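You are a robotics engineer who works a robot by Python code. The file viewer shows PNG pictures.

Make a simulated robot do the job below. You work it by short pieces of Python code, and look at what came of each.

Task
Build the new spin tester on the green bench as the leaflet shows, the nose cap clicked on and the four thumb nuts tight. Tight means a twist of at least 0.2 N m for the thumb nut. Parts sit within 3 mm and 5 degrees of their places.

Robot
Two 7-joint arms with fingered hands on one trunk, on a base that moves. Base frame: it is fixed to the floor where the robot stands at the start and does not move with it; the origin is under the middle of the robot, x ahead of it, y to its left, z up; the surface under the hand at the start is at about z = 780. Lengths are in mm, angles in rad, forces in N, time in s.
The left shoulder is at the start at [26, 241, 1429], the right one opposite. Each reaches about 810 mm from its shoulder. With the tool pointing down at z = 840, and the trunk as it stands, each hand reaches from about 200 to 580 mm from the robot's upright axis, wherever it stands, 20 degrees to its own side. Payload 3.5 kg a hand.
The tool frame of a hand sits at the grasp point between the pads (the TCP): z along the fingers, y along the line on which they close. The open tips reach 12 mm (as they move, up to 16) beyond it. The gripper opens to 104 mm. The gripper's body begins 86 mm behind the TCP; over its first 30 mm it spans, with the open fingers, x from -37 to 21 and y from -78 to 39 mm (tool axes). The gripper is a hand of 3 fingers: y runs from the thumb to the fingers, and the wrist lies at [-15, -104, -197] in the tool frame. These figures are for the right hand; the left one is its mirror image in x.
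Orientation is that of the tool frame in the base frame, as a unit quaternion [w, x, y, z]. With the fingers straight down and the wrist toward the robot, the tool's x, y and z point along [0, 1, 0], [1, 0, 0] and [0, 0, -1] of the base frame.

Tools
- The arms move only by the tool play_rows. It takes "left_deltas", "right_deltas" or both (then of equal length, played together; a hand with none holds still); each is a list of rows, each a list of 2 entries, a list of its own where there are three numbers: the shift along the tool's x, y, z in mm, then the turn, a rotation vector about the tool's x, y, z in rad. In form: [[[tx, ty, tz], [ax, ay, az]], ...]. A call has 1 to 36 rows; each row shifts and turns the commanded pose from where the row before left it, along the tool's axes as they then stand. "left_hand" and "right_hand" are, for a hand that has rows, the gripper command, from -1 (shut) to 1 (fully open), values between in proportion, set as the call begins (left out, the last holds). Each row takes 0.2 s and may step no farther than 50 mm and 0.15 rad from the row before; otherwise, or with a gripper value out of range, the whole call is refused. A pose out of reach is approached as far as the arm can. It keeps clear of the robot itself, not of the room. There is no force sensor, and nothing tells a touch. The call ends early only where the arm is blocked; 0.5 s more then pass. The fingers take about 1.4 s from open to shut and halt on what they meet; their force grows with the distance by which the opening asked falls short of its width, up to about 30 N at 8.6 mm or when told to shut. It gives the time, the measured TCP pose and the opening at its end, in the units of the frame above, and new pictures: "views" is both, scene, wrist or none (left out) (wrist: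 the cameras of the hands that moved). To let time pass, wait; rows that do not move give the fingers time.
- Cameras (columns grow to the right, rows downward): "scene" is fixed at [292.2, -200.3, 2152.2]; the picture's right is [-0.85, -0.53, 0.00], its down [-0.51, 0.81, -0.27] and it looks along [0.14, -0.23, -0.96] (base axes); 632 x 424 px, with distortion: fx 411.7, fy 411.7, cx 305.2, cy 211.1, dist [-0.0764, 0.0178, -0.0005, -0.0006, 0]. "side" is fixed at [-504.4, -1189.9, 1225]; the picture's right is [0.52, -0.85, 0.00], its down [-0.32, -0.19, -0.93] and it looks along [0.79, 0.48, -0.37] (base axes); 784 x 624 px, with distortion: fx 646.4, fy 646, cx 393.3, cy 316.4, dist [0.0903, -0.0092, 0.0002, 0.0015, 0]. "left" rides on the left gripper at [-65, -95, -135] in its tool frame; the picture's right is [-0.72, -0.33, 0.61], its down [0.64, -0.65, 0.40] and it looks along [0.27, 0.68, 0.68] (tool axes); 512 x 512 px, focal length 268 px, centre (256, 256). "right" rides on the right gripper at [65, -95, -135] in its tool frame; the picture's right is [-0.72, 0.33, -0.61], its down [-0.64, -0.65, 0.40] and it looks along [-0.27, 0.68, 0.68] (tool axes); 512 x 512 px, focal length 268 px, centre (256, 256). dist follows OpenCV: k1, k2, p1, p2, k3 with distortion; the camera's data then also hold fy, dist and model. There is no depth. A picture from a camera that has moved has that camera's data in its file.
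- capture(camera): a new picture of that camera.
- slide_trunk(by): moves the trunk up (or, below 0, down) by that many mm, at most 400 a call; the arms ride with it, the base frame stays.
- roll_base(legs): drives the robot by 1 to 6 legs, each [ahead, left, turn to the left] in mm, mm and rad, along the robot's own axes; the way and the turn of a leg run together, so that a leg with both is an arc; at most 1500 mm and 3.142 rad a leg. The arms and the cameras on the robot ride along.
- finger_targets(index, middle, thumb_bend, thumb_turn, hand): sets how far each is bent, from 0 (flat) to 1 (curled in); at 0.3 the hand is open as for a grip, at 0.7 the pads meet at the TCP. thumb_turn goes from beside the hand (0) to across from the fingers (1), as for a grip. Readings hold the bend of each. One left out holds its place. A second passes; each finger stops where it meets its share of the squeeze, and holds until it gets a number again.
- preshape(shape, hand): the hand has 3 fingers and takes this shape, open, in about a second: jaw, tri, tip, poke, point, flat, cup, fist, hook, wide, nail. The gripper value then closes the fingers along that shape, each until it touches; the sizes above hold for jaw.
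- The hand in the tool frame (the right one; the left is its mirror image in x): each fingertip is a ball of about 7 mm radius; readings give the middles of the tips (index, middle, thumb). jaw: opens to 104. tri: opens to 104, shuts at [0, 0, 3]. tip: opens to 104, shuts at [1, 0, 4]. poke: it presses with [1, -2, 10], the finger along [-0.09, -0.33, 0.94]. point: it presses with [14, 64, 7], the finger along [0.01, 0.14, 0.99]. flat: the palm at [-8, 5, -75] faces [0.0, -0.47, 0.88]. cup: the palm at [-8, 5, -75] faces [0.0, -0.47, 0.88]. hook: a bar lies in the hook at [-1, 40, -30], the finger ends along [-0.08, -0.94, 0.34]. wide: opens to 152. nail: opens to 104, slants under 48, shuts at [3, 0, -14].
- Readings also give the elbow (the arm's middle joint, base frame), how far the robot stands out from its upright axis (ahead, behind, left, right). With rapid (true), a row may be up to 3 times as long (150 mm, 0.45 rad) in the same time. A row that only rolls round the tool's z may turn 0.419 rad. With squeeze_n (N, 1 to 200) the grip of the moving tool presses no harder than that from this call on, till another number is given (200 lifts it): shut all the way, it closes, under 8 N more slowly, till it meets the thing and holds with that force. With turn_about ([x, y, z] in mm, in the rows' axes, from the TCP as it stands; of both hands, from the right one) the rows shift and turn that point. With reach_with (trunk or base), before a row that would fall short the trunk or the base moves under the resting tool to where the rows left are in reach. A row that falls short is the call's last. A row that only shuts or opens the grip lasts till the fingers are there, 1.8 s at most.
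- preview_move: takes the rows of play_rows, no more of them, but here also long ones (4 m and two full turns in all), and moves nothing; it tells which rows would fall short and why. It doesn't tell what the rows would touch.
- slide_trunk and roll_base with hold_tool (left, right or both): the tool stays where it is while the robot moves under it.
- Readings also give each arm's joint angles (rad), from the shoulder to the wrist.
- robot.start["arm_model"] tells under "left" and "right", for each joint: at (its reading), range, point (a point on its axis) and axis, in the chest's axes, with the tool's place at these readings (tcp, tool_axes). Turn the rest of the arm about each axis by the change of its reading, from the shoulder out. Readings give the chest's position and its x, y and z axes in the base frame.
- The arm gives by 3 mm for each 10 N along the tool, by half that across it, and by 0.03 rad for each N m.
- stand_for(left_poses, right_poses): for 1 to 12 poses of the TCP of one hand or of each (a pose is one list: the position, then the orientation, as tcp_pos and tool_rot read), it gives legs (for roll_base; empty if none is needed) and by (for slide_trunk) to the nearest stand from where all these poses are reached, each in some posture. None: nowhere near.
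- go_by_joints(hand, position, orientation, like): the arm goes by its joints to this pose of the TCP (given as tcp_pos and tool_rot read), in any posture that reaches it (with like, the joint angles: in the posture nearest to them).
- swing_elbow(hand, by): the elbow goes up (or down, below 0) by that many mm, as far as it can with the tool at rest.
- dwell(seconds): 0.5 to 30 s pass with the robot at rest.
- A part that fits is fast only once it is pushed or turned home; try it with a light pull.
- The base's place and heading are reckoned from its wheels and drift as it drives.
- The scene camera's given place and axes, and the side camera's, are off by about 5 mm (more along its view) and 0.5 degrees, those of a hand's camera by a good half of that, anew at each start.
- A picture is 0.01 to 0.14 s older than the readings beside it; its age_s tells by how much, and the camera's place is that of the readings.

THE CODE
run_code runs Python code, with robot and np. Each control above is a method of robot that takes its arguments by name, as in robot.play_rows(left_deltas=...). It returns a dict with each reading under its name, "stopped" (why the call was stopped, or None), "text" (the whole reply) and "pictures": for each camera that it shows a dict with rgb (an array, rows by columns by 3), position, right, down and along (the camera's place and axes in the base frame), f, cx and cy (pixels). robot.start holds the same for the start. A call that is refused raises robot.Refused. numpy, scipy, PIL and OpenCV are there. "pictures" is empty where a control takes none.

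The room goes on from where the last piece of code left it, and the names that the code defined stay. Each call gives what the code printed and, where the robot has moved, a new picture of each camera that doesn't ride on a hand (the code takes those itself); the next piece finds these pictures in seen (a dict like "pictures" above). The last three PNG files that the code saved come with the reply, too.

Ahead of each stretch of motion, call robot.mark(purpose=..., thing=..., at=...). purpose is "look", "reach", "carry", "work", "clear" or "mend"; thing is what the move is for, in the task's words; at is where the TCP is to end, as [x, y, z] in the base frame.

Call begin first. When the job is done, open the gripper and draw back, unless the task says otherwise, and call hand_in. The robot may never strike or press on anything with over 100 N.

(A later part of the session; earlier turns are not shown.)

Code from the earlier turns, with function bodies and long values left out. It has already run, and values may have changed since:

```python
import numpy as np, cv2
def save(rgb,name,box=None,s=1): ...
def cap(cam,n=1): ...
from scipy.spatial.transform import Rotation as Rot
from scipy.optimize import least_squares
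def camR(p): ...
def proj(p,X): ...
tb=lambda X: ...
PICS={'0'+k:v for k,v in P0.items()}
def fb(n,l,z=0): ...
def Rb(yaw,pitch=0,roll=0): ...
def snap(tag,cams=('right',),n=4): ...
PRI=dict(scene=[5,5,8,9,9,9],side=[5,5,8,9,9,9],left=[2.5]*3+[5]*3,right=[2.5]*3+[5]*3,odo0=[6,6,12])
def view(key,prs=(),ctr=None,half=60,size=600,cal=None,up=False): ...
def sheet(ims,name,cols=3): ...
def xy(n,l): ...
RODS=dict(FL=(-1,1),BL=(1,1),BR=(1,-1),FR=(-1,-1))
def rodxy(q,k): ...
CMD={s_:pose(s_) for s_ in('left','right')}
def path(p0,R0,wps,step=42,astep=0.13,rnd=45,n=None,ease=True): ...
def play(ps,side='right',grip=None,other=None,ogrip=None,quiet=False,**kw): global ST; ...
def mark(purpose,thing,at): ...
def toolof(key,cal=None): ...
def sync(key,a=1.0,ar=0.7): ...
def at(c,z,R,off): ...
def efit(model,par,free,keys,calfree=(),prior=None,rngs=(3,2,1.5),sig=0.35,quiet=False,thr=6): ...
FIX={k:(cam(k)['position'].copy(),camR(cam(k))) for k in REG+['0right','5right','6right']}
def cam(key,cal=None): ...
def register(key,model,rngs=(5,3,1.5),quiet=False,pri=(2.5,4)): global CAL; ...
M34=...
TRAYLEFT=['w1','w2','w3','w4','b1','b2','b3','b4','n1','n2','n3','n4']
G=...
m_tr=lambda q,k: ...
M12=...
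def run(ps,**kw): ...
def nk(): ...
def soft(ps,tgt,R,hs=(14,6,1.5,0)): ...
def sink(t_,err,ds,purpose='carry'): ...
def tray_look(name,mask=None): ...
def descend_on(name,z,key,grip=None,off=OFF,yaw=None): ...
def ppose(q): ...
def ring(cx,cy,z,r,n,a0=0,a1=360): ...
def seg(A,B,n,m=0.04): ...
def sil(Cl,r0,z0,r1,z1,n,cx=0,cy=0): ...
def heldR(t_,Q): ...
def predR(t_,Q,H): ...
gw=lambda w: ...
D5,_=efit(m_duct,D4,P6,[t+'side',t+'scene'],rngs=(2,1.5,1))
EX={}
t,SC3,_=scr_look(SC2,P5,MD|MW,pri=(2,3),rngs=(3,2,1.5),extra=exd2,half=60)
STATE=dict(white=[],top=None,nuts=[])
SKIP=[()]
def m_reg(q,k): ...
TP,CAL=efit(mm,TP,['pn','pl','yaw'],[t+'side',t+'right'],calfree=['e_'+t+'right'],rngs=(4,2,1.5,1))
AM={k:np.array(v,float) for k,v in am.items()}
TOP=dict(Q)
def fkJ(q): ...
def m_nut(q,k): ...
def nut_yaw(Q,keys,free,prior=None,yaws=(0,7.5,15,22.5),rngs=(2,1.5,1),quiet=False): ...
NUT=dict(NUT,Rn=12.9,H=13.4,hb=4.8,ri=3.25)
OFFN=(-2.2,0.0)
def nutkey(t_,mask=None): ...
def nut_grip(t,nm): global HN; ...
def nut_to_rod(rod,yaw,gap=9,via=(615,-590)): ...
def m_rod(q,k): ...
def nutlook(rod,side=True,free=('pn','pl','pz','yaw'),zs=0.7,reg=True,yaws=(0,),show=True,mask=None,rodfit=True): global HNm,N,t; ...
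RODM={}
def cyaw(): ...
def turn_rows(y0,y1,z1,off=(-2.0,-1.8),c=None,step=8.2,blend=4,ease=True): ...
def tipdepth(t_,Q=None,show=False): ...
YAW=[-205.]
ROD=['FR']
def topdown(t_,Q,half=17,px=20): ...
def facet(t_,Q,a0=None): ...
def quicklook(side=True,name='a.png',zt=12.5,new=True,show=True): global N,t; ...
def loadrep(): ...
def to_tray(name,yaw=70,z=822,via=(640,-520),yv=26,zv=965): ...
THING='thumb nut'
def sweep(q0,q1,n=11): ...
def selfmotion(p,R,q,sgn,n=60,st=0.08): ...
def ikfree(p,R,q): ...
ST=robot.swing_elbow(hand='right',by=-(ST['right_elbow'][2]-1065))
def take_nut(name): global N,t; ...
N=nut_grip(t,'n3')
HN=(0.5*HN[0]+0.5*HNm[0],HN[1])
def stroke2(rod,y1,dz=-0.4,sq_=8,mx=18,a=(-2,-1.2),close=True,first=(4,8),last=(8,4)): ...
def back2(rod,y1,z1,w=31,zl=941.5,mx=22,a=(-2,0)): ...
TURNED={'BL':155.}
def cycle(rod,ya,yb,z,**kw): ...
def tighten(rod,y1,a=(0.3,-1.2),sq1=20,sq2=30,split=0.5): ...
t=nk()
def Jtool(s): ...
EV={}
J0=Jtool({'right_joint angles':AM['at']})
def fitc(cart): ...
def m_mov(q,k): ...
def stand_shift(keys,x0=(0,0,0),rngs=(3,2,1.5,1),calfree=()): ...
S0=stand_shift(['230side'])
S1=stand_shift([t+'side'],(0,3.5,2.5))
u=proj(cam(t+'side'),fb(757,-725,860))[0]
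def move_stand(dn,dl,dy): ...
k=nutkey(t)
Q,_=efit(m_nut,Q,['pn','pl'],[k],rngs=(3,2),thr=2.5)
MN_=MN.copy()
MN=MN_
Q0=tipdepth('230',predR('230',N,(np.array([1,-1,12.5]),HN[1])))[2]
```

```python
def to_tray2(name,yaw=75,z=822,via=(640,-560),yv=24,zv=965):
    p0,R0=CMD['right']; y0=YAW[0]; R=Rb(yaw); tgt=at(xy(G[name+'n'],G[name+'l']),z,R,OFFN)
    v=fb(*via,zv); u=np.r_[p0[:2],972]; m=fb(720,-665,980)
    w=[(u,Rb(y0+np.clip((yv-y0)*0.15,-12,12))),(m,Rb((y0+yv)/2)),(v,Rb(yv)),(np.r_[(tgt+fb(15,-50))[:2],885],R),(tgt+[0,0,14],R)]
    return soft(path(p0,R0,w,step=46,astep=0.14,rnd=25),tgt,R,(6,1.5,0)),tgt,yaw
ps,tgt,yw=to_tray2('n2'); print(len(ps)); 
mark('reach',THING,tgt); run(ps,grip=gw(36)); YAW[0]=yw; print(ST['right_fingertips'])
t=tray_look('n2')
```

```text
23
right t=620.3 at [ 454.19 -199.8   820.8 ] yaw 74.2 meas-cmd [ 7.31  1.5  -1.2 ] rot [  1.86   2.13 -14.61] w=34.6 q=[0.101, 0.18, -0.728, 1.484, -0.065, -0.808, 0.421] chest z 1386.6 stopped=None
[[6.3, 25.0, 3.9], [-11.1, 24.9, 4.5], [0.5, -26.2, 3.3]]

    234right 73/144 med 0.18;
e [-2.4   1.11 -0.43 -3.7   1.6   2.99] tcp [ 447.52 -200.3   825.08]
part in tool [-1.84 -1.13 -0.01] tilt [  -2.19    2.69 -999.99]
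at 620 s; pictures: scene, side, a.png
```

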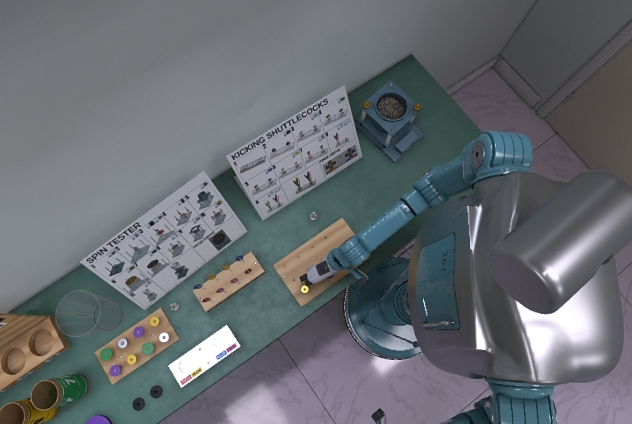

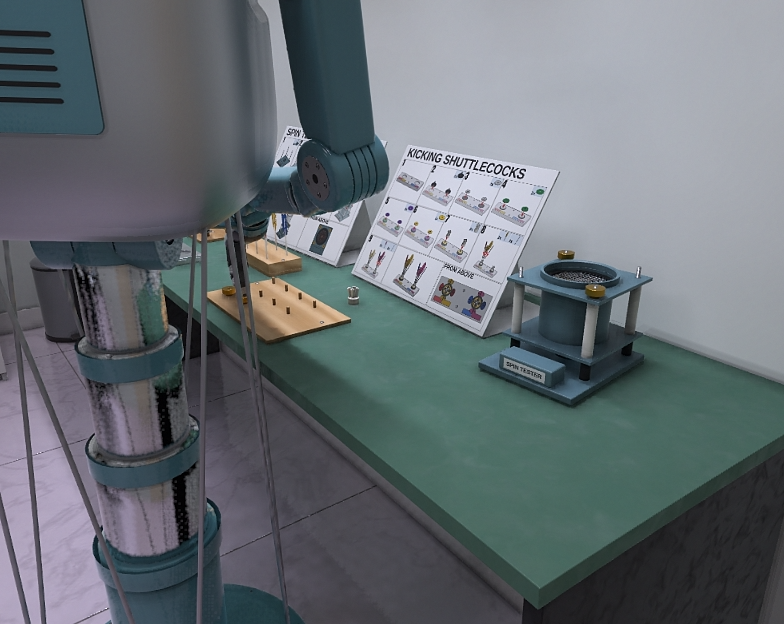

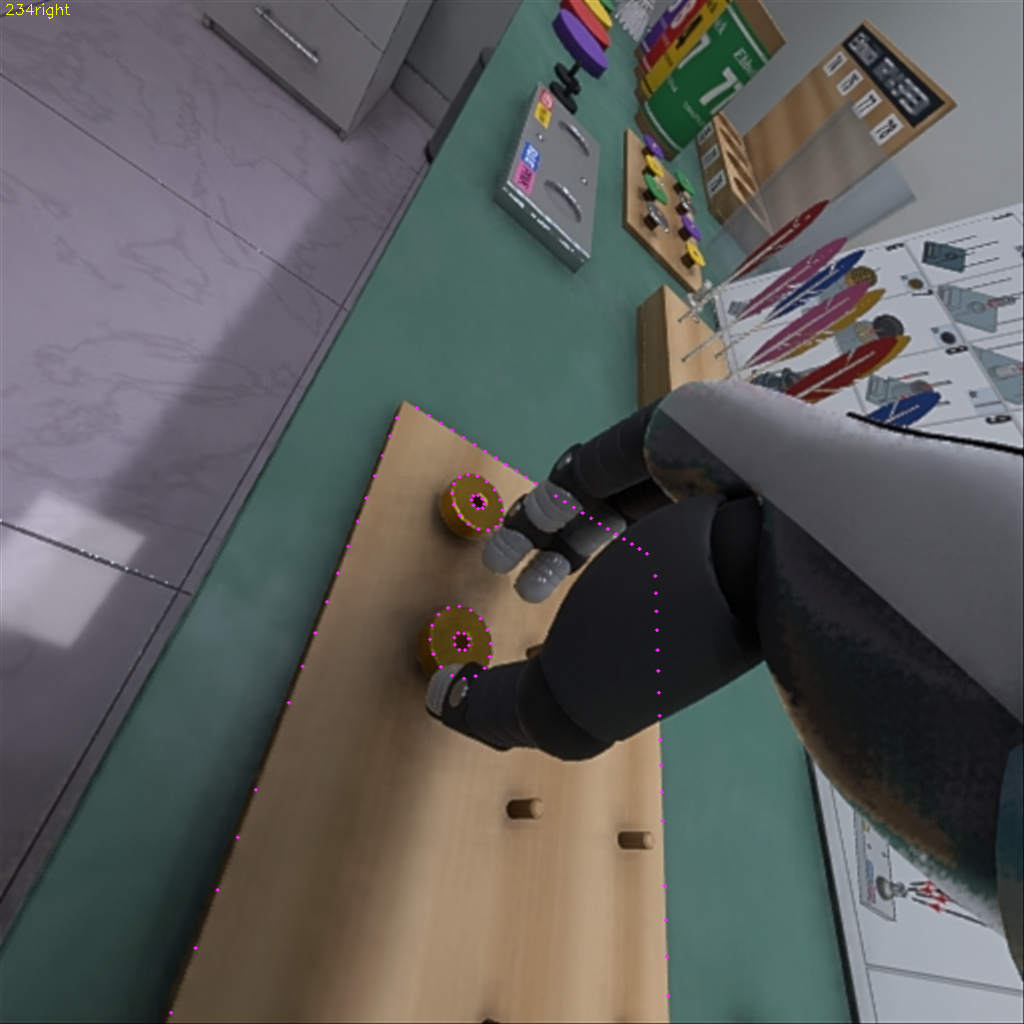

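```python
def take_nut(name):
    global t,N
    descend_on(name,803.8,t+'right',off=OFFN,grip=gw(33))
    t=tray_look(name); T,R=toolof(t+'right'); c=R.T@(np.r_[xy(G[name+'n'],G[name+'l']),T[2]]-T); assert np.linalg.norm(c[:2]-OFFN)<3
    sync(t+'right',1,0.7); p0,R0=CMD['right']; d=at(xy(G[name+'n'],G[name+'l']),p0[2],R0,OFFN)-p0
    d=d*0.7 if np.linalg.norm(d)>1.2 else d*0
    play([(p0+d,R0)]*(7 if d.any() else 3),grip=-1,squeeze_n=5); print(ST['right_fingertips']); TRAYLEFT.remove(name)
    t=nk(); snap(t,('right',),4); PICS[t+'right']['mask']=M34|M12; register(t+'right',m_tr,rngs=(4,2.5,1.5))
    N=nut_grip(t,name); sync(t+'right',1,0.7)
take_nut('n2')
```

```text
235right 69/144 med 0.19;
e [-1.6   0.75 -0.48 -3.89  0.49  3.18] tcp [ 447.49 -200.66  803.56]
part in tool [-1.78 -0.78 -0.  ] tilt [    0.05     2.89 -1000.  ]
right t=622.8 at [ 454.18 -200.56  801.8 ] yaw 74.2 meas-cmd [ 6.69  0.09 -1.76] rot [ -0.16   2.17 -12.07] w=16.2 q=[0.108, 0.157, -0.728, 1.386, -0.084, -0.731, 0.429] chest z 1386.6 stopped=None
[[6.7, 15.2, 3.8], [-10.1, 15.9, 3.2], [-0.3, -16.7, 3.1]]

    236right 50/120 med 0.14;
e [-1.08  0.81 -0.88 -3.72  2.53  1.87] tcp [ 447.28 -200.72  804.15]
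pn=450.38(0.26)  pl=-200.10(0.26)  yaw=-3.31(2.66)  pz=790.87(0.29)  tn=1.35(10.60)  tl=-8.08(12.67)
    u236right 57/82 med 0.18;
in tool [-2.86  1.37 13.28] [  -0.51   -5.13 -999.99]
at 623 s; pictures: scene, side, a.png
```

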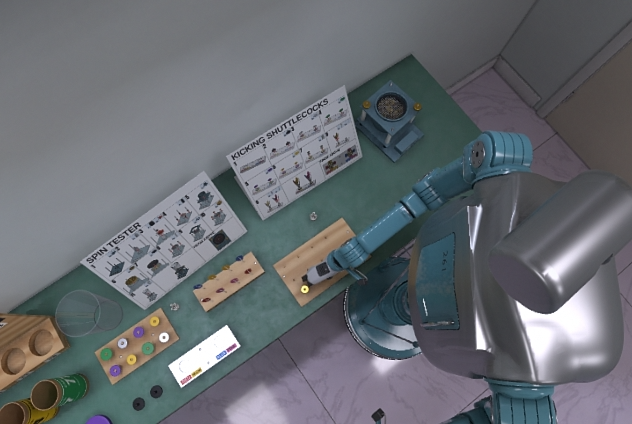

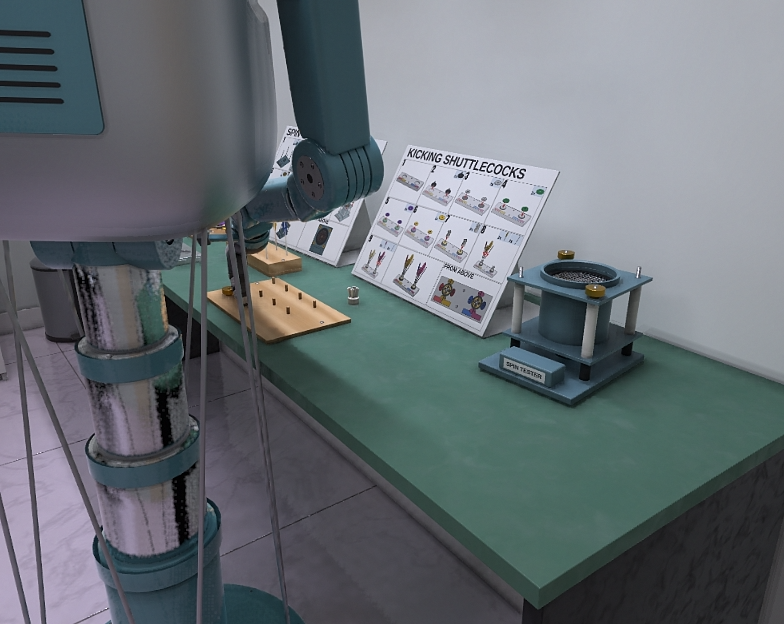

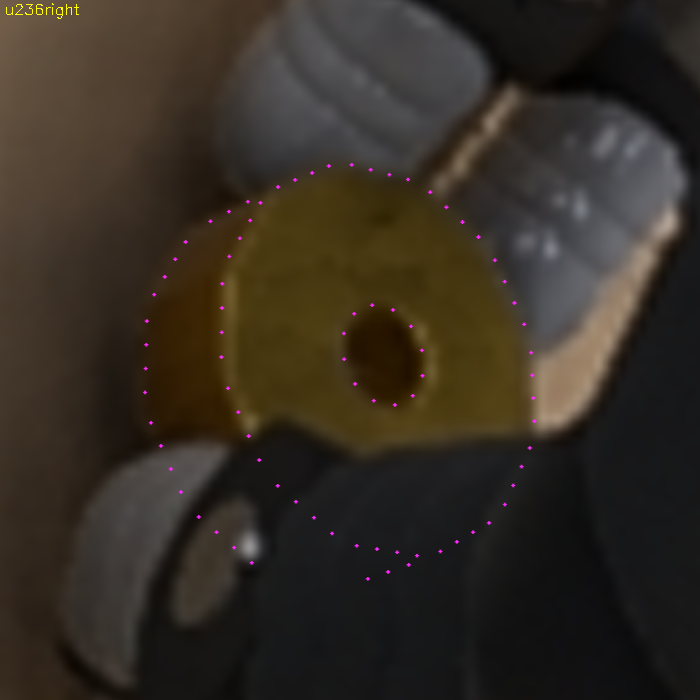

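```python
ROD[0]='BR'
nut_to_rod('BR',73,gap=6,via=(625,-600)); YAW[0]=73.
nutlook('BR')
save(view(t+'right',m_reg(G,t+'right'),ctr=(256,256),half=256,size=1024),'b.png')
```

```text
27 lowest near stand 957.044536931961
right t=628.6 at [ 818.98 -775.42  952.7 ] yaw 72.5 meas-cmd [-0.05 -1.66 -4.34] rot [ 3.99  0.2  -9.43] w=16.0 q=[-0.489, 0.944, 0.792, 0.768, 1.74, -1.316, -1.672] chest z 1386.2 stopped=None

    237right 191/259 med 0.45;
e [ 1.35  1.84  2.67 -8.52 -2.56  2.02] tcp [ 819.96 -772.39  956.47]
pred {'pn': 823.14, 'pl': -771.8, 'pz': 943.21, 'yaw': -5.01, 'tn': -4.34, 'tl': -12.93}
pn=823.72(0.21)  pl=-773.26(0.21)  pz=943.27(0.27)  yaw=-3.99(2.38)
    u237right 55/82 med 0.28;    237side 31/40 med 0.34;
in tool [-3.84  0.15 13.21]
nut-rod 1.5539759324585702 0.01961272361029387 z 5.498816489443243
at 629 s; pictures: scene, side, a.png, b.png
```

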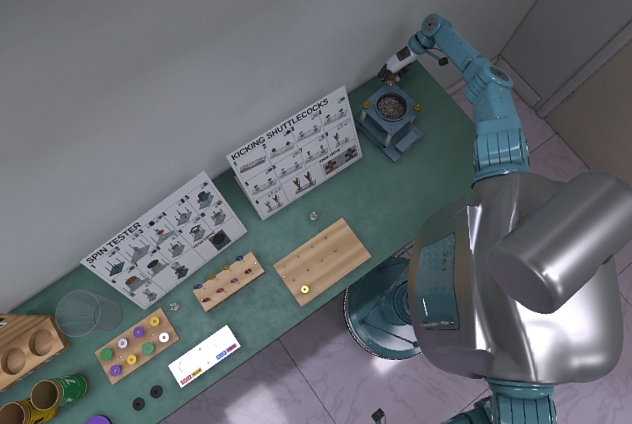

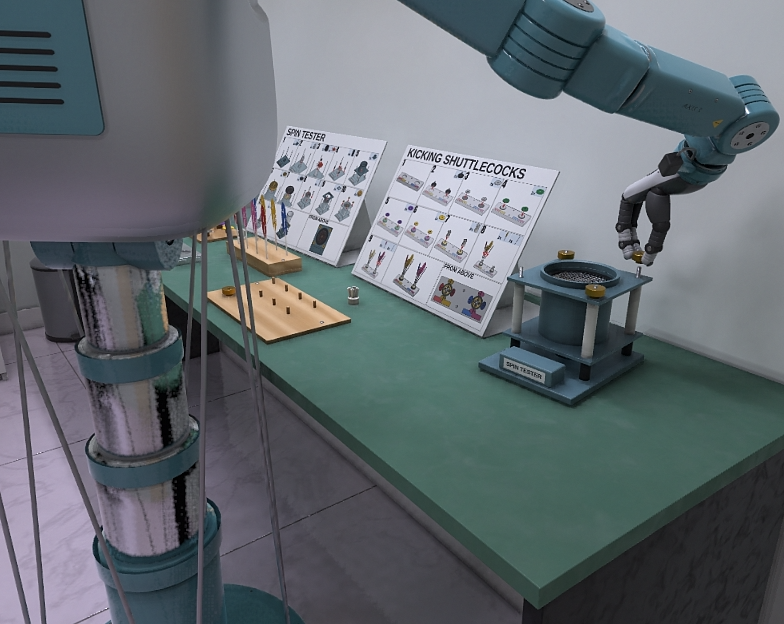

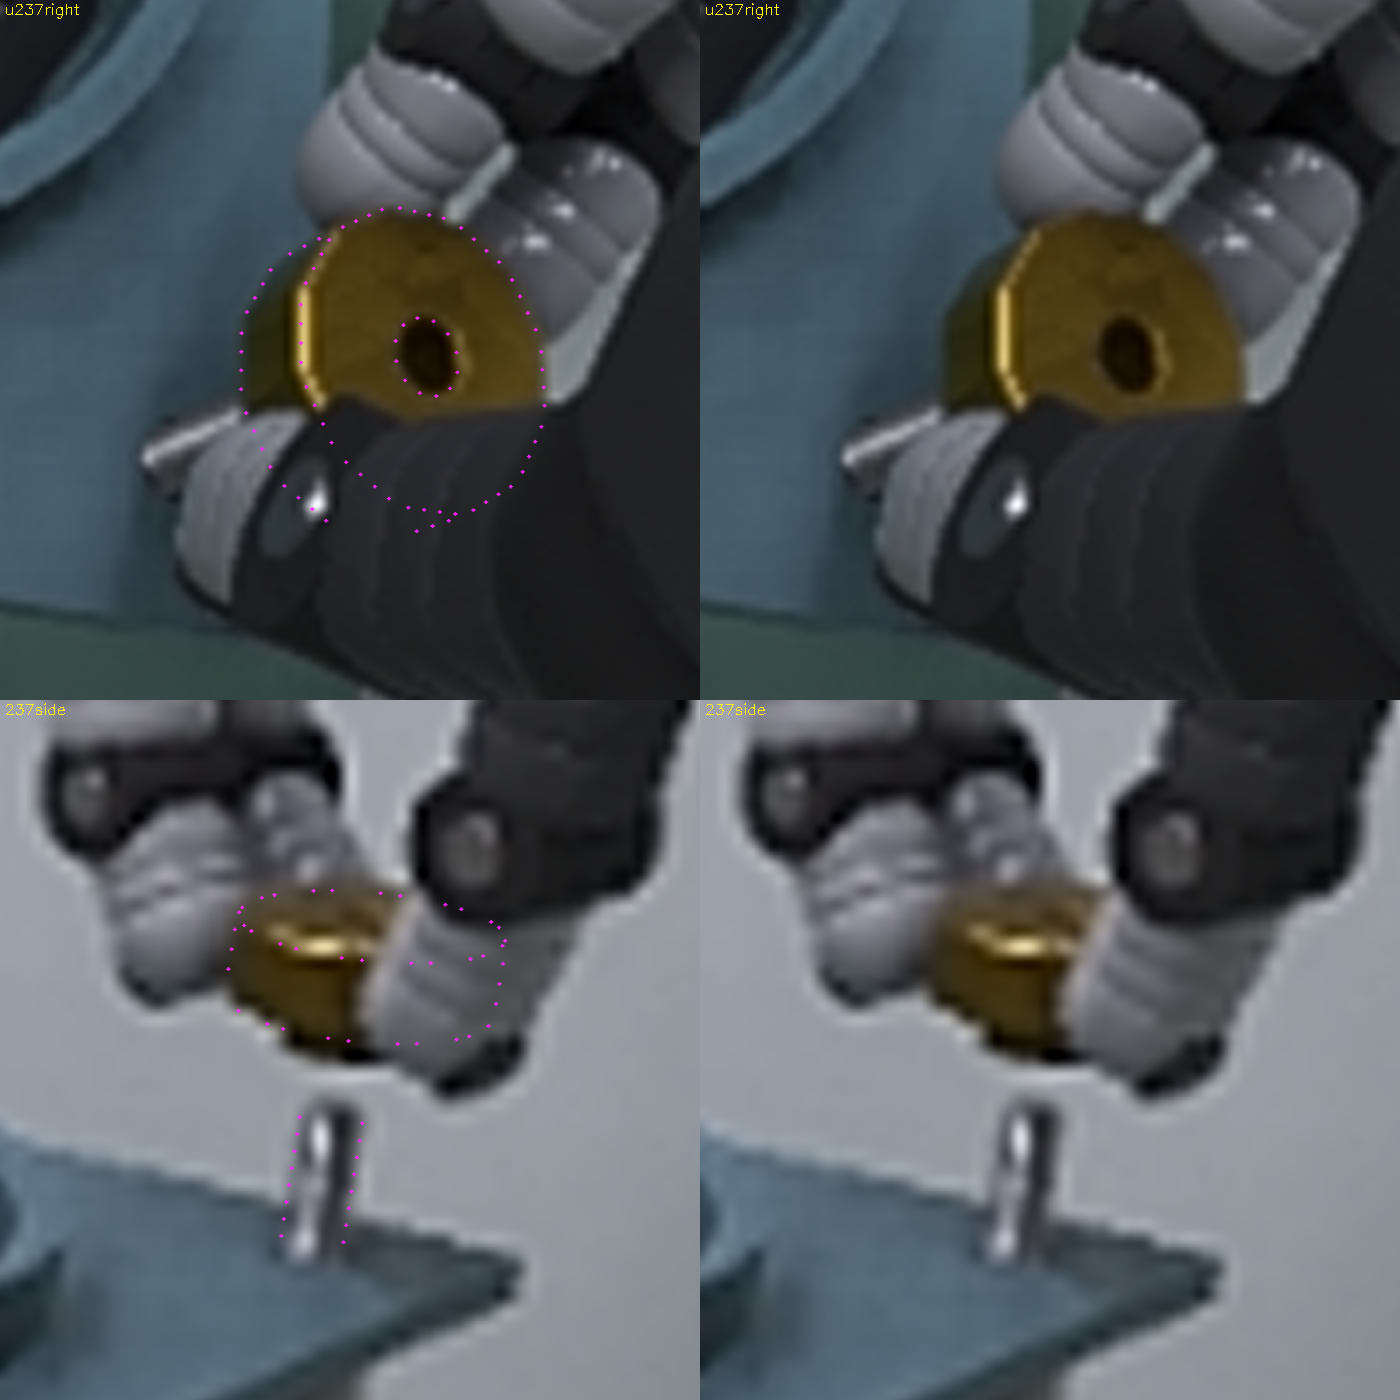

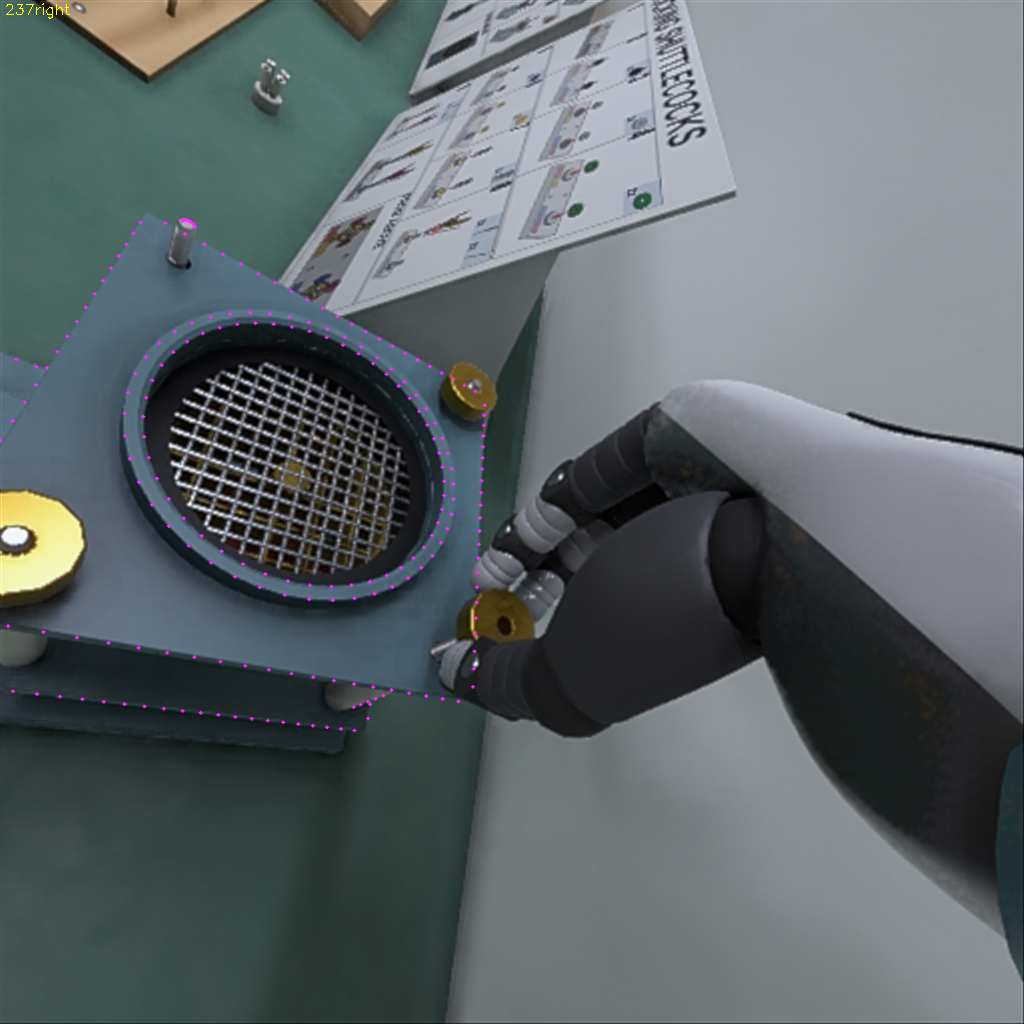

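```python
def m_reg2(q,k):
    Cw=cam(k)['position']; o=[]; Tp=dict(STATE['top']); Tp['pn']+=q['tdn']; Tp['pl']+=q['tdl']; Tp['yaw']+=q['tdy']
    P,R=ppose(dict(Tp,tn=0,tl=0)); w=Tp['w']+q['dw']; zt=Tp['t']; cs=[(w,w),(-w,w),(-w,-w),(w,-w)]; L=[seg([*cs[i],zt],[*cs[(i+1)%4],zt],22,0.1) for i in range(4)]+[ring(0,0,Tp['H'],Tp['ro']+q['dr'],40),ring(0,0,Tp['H'],Tp['ri']-q['dr'],40)]
    o+=[(a@R.T+P,b@R.T) for a,b in L]
    for r in RODS:
        c=rodxy(G,r); an=np.degrees(np.arctan2(Cw[1]-c[1],Cw[0]-c[0]))
        if r in STATE['nuts']: o+=[ring(c[0],c[1],934.8,12.68,30),ring(c[0],c[1],G['rz'],2.0,10,an+100,an+260)]
        else:
            o+=sil(Cw,q['rr_'],923.5,q['rr_'],935.5,8,c[0],c[1])
            if r not in SKIP[0]: o+=[ring(c[0],c[1],G['rz'],G['rtr'],8,an+100,an+260)]
    return [('p',np.concatenate([a for a,b in o]),np.concatenate([b for a,b in o]))]
R2=dict(tdn=0,tdl=0,tdy=0,dw=0,dr=0,rr_=2.9)
def register2(key,rngs=(2.5,1.5,1)):
    global CAL,R2
    PRI['e_'+key]=[2.5]*3+[4]*3
    R2,CAL=efit(m_reg2,R2,['tdn','tdl','tdy','dw','dr'],[key],calfree=['e_'+key],rngs=rngs,prior=dict(tdn=(0,1),tdl=(0,1),tdy=(0,.6),dw=(0,.3),dr=(0,.3)))
    FIX[key]=(cam(key)['position'].copy(),camR(cam(key))); print('e',CAL['e_'+key],'tcp',tb(toolof(key)[0]))
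def nutfit(rod,zs=1.0):
    global N,HNm
    k=nutkey(t); Np=predR(t,N,HN); Na,_=efit(m_nut,Np,['pn','pl'],[k],rngs=(3,2),quiet=True,thr=2.5)
    N=nut_yaw(Na,[k,t+'side'],['pn','pl','pz','yaw'],prior=dict(pz=(Np['pz'],zs)),yaws=(0,)); HNm=heldR(t,N); rb=tb(np.r_[rodxy(G,rod),0])
    print('in tool',HNm[0],'nut-rod',round(N['pn']-rb[0],2),round(N['pl']-rb[1],2),'z',round(N['pz']-G['rz'],2))
    u=proj(cam(t+'side'),fb(N['pn'],N['pl'],N['pz']))[0]; Rq=dict(pn=rb[0],pl=rb[1],r=2.9,z0=923,z1=936); P,R=ppose(N); bo=ring(0,0,0,8,16); bo=[('p',bo[0]@R.T+P,bo[1]@R.T)]
    sheet([view(k,m_nut(N,k)+m_rod(Rq,k),ctr=(242,312),half=40,size=700),view(t+'side',m_nut(N,t+'side')+m_rod(Rq,t+'side')+bo,ctr=tuple(u),half=20,size=700)],'a.png',2)
register2(t+'right'); nutfit('BR')
save(view(t+'right',m_reg2(R2,t+'right'),ctr=(140,240),half=145,size=1160),'b.png')
```

```text
tdn=0.39(0.10)  tdl=1.09(0.11)  tdy=0.14(0.12)  dw=-0.32(0.08)  dr=0.32(0.06)
    237right 232/288 med 0.26;
e [ 2.23  0.48  3.64 -4.62  0.33  5.42] tcp [ 820.45 -771.31  956.5 ]
pn=824.26(0.21)  pl=-772.19(0.20)  pz=943.21(0.28)  yaw=-4.22(2.38)
    u237right 55/82 med 0.30;    237side 34/40 med 0.32;
in tool [-3.87  0.22 13.3 ] nut-rod 2.1 1.09 z 5.44
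at 629 s; pictures: a.png, b.png
```

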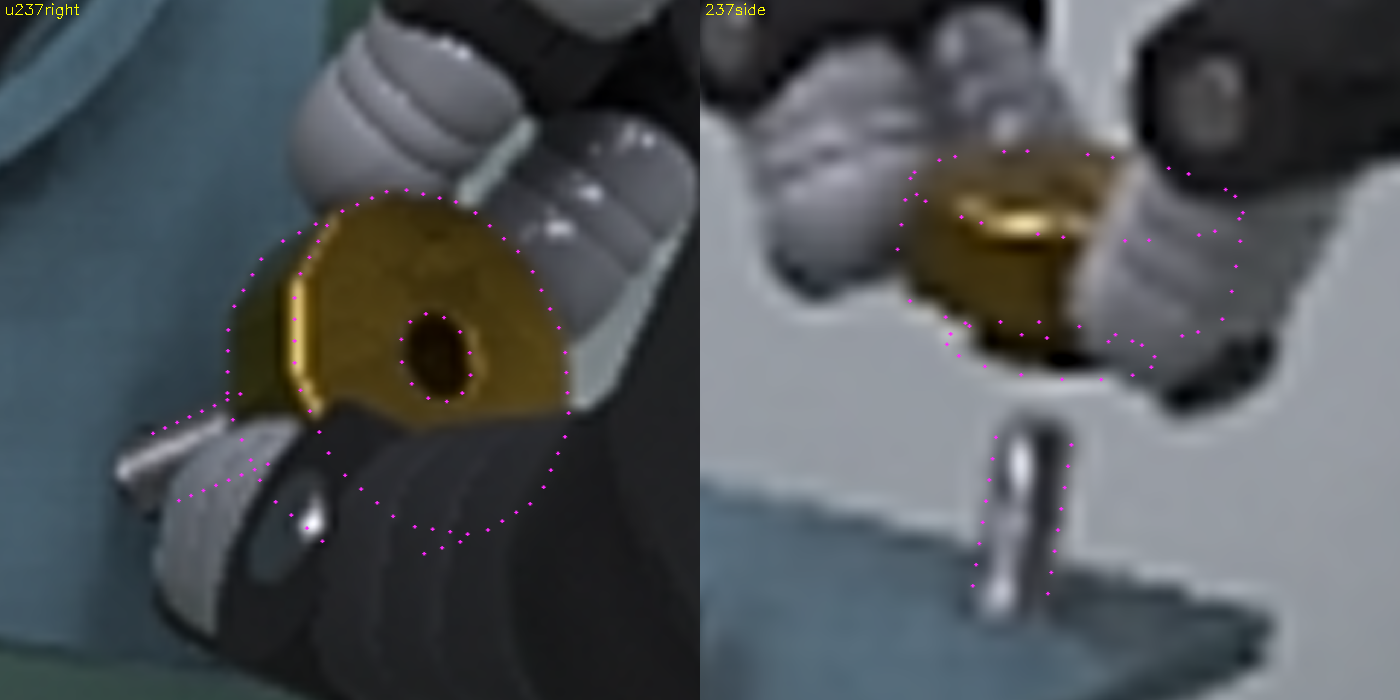

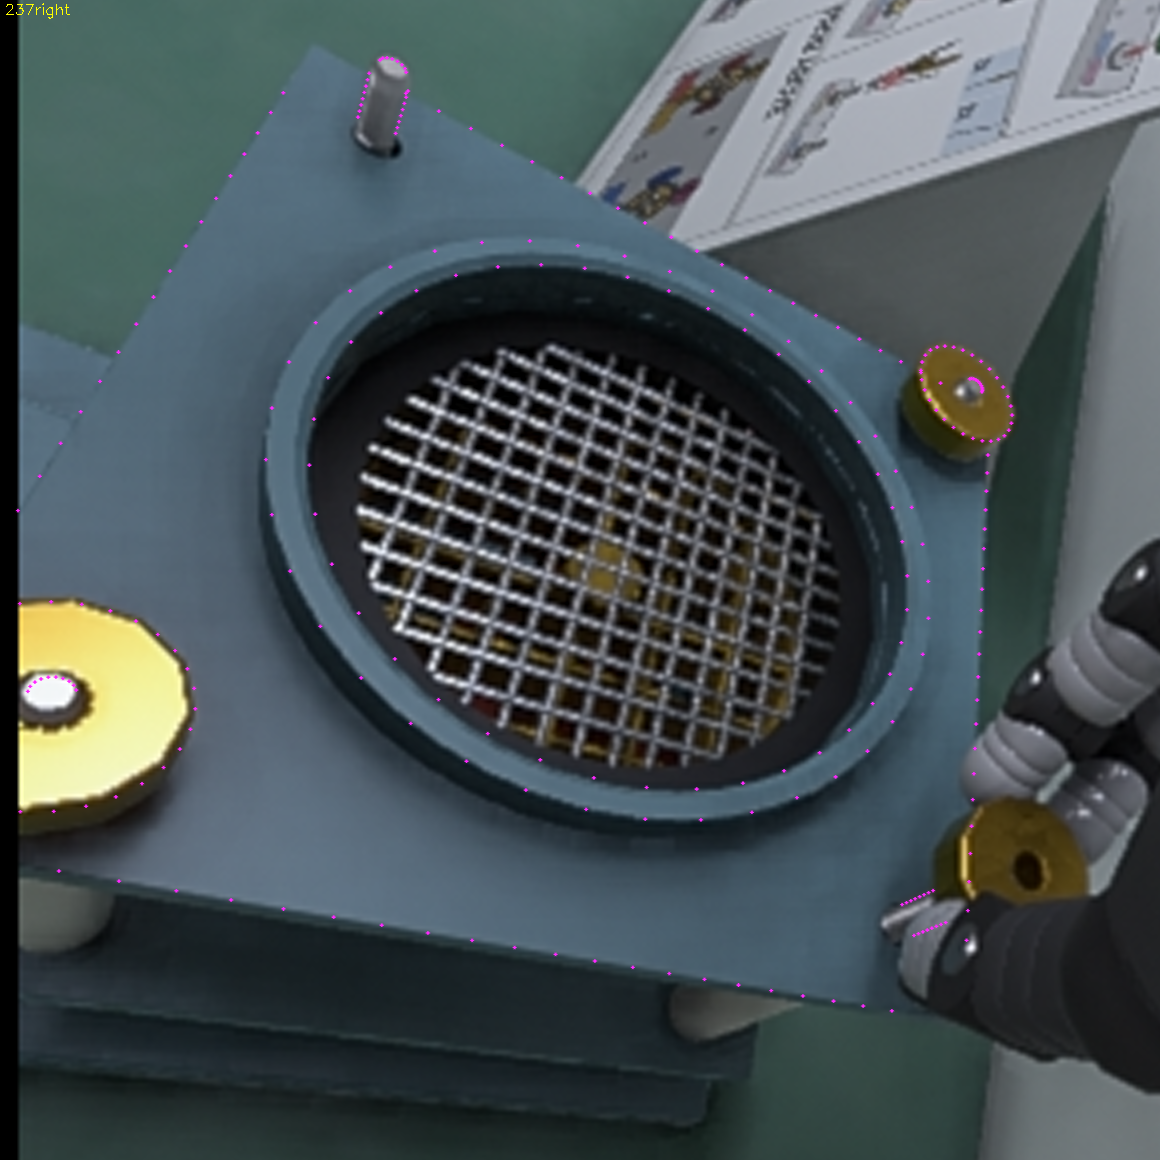

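```python
def nutlook2(rod,zs=0.7):
    global t,HN
    t=nk(); snap(t,('right','side'),4); PICS[t+'right']['mask']=M34|M12
    CAL['e_'+t+'right']=np.zeros(6); register(t+'right',m_reg,rngs=(4,2.5),quiet=True); register2(t+'right'); nutfit(rod,zs); HN=(0.5*HN[0]+0.5*HNm[0],HN[1])
HN=(HNm[0],HN[1])
sink(t,(-2.1*0.8,-1.1*0.8),(1,2.2,3))
nutlook2('BR')
```

```text
right t=629.7 at [ 818.33 -777.75  948.6 ] yaw 72.4 meas-cmd [-0.44 -5.55 -4.9 ] rot [  1.97   3.6  -14.5 ] w=16.0 q=[-0.483, 0.939, 0.789, 0.757, 1.738, -1.316, -1.684] chest z 1386.2 stopped=None
tdn=0.45(0.10)  tdl=1.03(0.11)  tdy=0.22(0.12)  dw=-0.31(0.09)  dr=0.24(0.06)
    238right 227/288 med 0.27;
e [ 2.88  1.56  3.19 -5.    2.6   6.49] tcp [ 818.6  -772.96  952.89]
pn=822.61(0.21)  pl=-773.75(0.20)  pz=939.40(0.28)  yaw=-3.47(2.47)
    u238right 55/82 med 0.33;    238side 31/40 med 0.28;
in tool [-4.04  0.38 13.5 ] nut-rod 0.44 -0.47 z 1.63
at 630 s; pictures: scene, side, a.png
```

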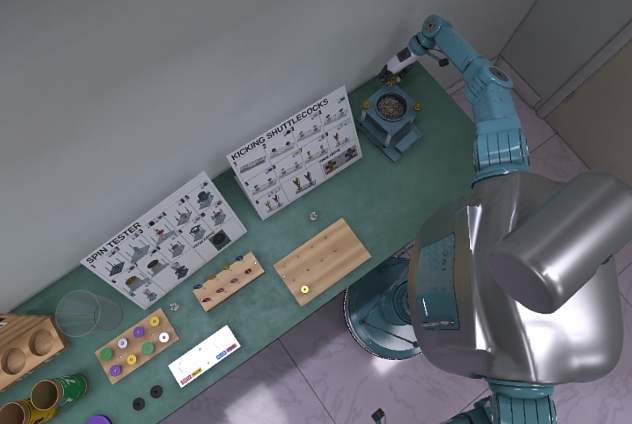

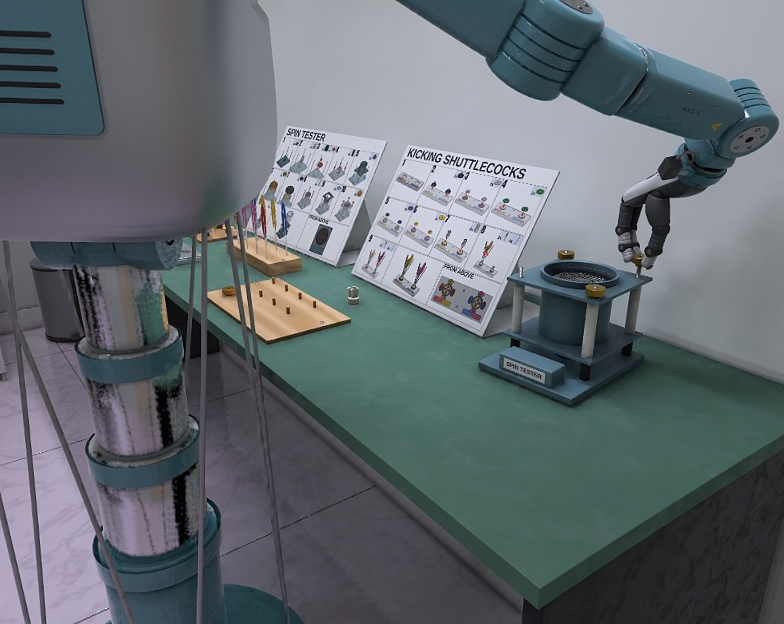

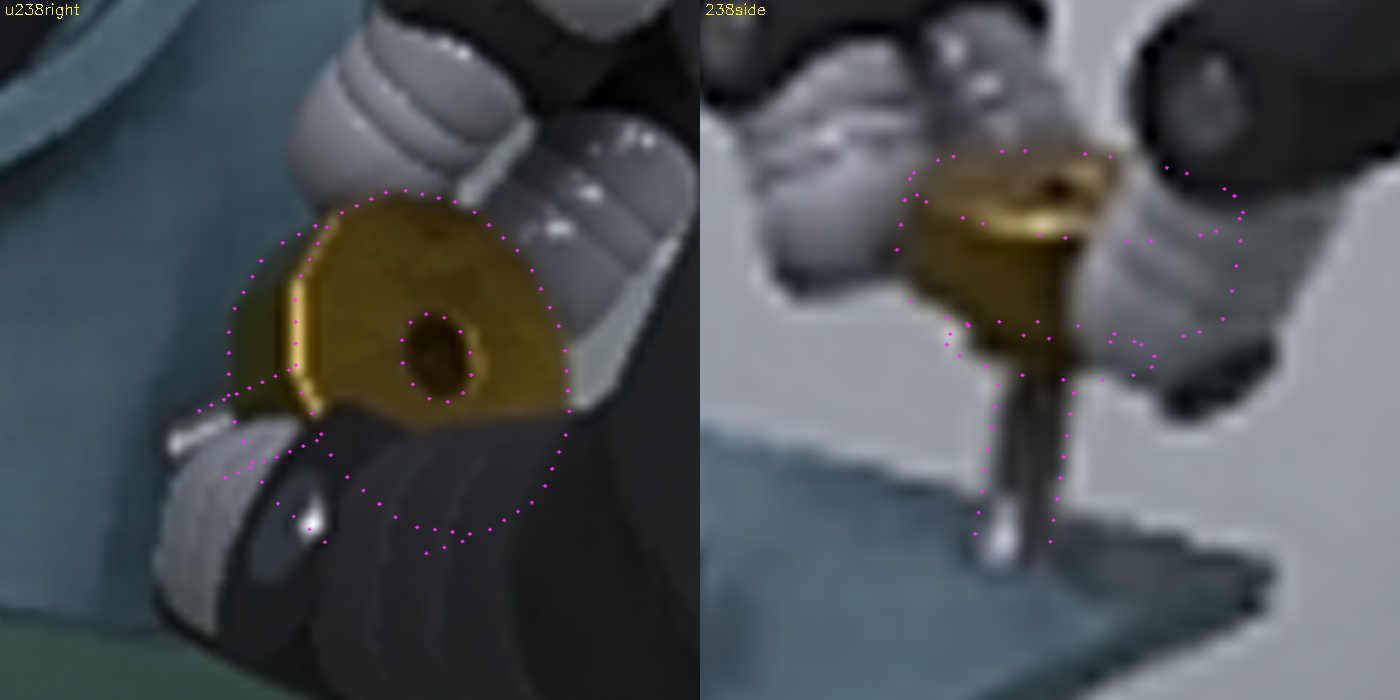

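```python
sink(t,(-0.3,0.3),(1,2.4,4,5.8))
nutlook2('BR')
```

```text
right t=630.7 at [ 817.46 -777.24  945.1 ] yaw 72.5 meas-cmd [-0.83 -4.59 -1.99] rot [  1.5    0.56 -13.75] w=16.0 q=[-0.466, 0.937, 0.778, 0.742, 1.733, -1.312, -1.696] chest z 1386.2 stopped=None
tdn=0.53(0.09)  tdl=0.97(0.11)  tdy=0.23(0.12)  dw=-0.23(0.08)  dr=0.23(0.06)
    239right 228/288 med 0.26;
e [ 3.06  0.74  2.92 -3.17  2.42  6.27] tcp [ 818.36 -772.44  948.7 ]
pn=822.51(0.23)  pl=-773.14(0.21)  pz=935.09(0.30)  yaw=-1.91(2.50)
    u239right 55/82 med 0.32;    239side 32/40 med 0.44;
in tool [-4.13  0.5  13.63] nut-rod 0.34 0.14 z -2.68
at 631 s; pictures: scene, side, a.png
```

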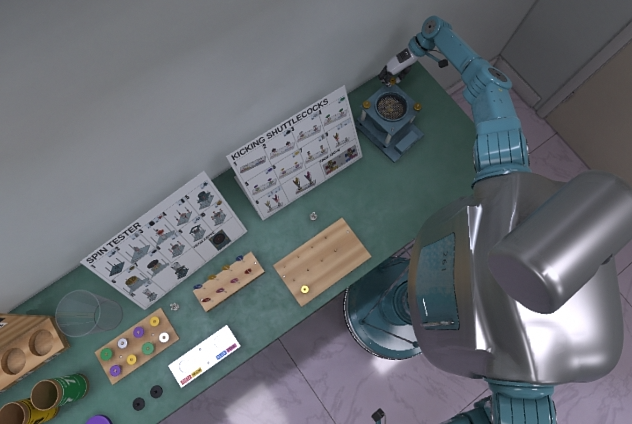

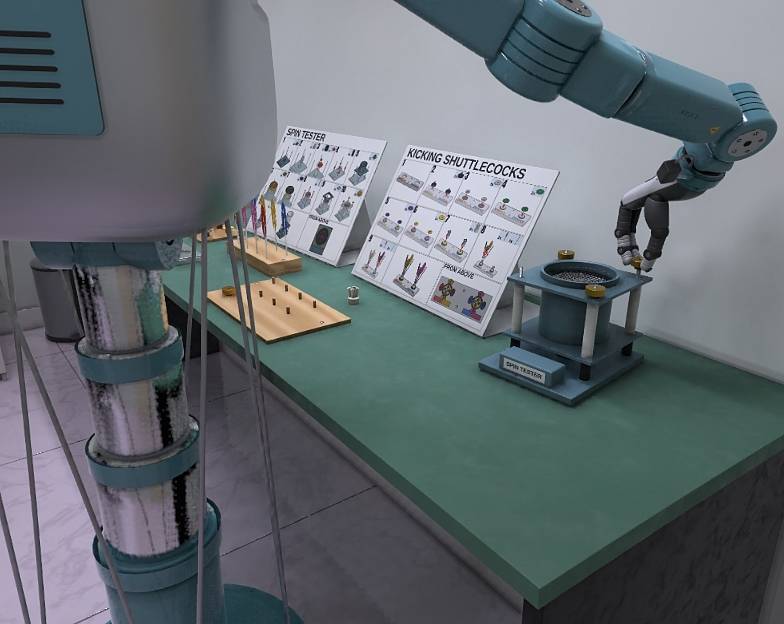

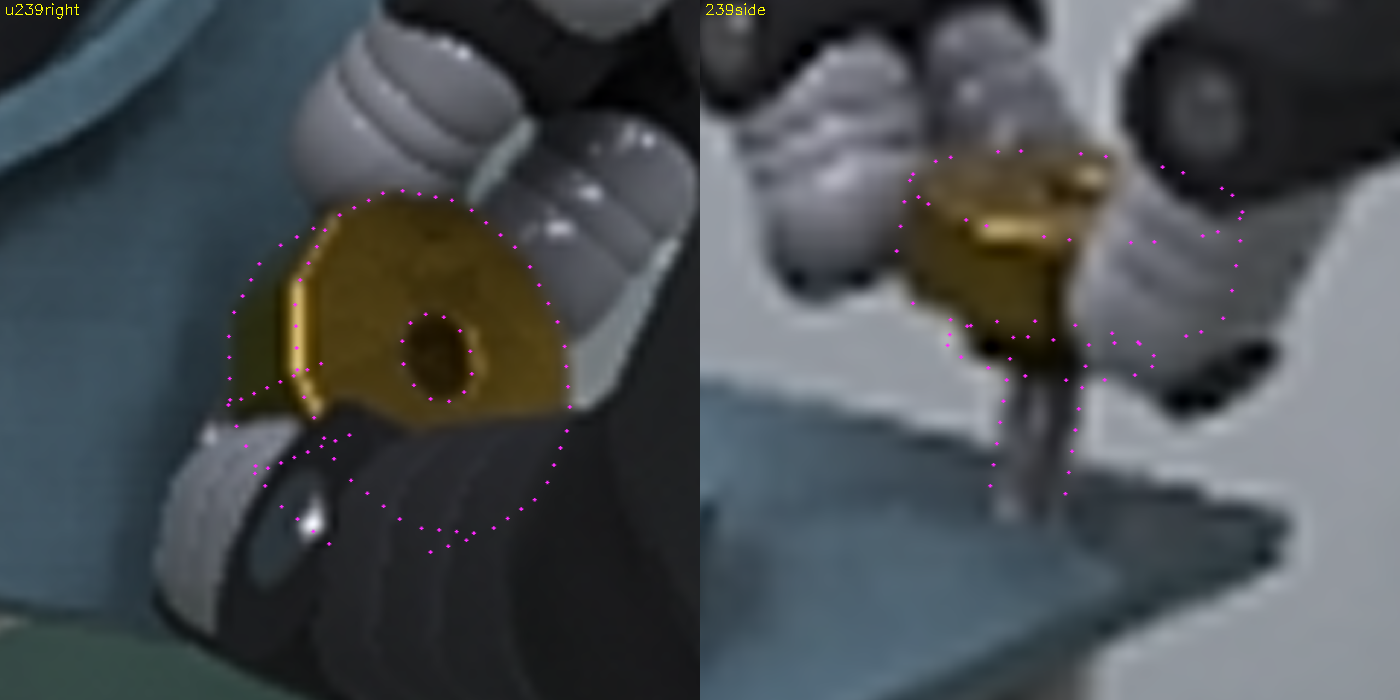

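```python
RODM['BR']=(822.3,-773.3)
sink(t,(0,0),(3,6,8.8,10.6)); Q=quicklook(name='b.png',zt=13)
print(tb(CMD['right'][0]),cyaw())
ps=turn_rows(cyaw(),-98,936.6,off=(-3.2,0),c=RODM['BR']); print(len(ps))
mark('work',THING,ps[-1][0]); run(ps,squeeze_n=6); YAW[0]=-98.; TURNED['BR']=171; print(ST['right_fingertips'])
Q=quicklook(zt=12); save(cap('scene',2)['rgb'],'c.png',box=(300,0,560,200),s=3)
```

```text
right t=631.8 at [ 817.13 -776.95  935.4 ] yaw 72.5 meas-cmd [-1.24 -4.51 -2.7 ] rot [  3.4    1.55 -14.45] w=16.1 q=[-0.412, 0.939, 0.744, 0.675, 1.724, -1.309, -1.74] chest z 1386.2 stopped=None
240 tip over nut -0.85 0.33 facet (np.float64(26.5), np.float64(0.86), np.float64(1.16), np.int64(149)) in hand 13.8 hand yaw 72.7 nut in tool [-3.91  0.25 13.01]
[ 818.36 -772.44  938.1 ] 73.28832114873364
23
right t=636.7 at [ 824.92 -779.    933.7 ] yaw -98.7 meas-cmd [-0.55 -5.26 -2.9 ] rot [ -5.95  -0.77 -12.82] w=15.6 q=[0.12, 0.524, 0.843, 1.176, -0.386, -1.707, 1.642] chest z 1387.6 stopped=None
[[5.5, 14.1, 3.8], [-10.1, 15.9, 3.2], [1.0, -16.4, 3.0]]
241 tip over nut -0.75 0.24 facet (np.float64(5.0), np.float64(1.01), np.float64(1.37), np.int64(146)) in hand 13.3 hand yaw -98.3 nut in tool [-3.92  0.68 12.01]
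at 637 s; pictures: scene, side, b.png, a.png, c.png
```

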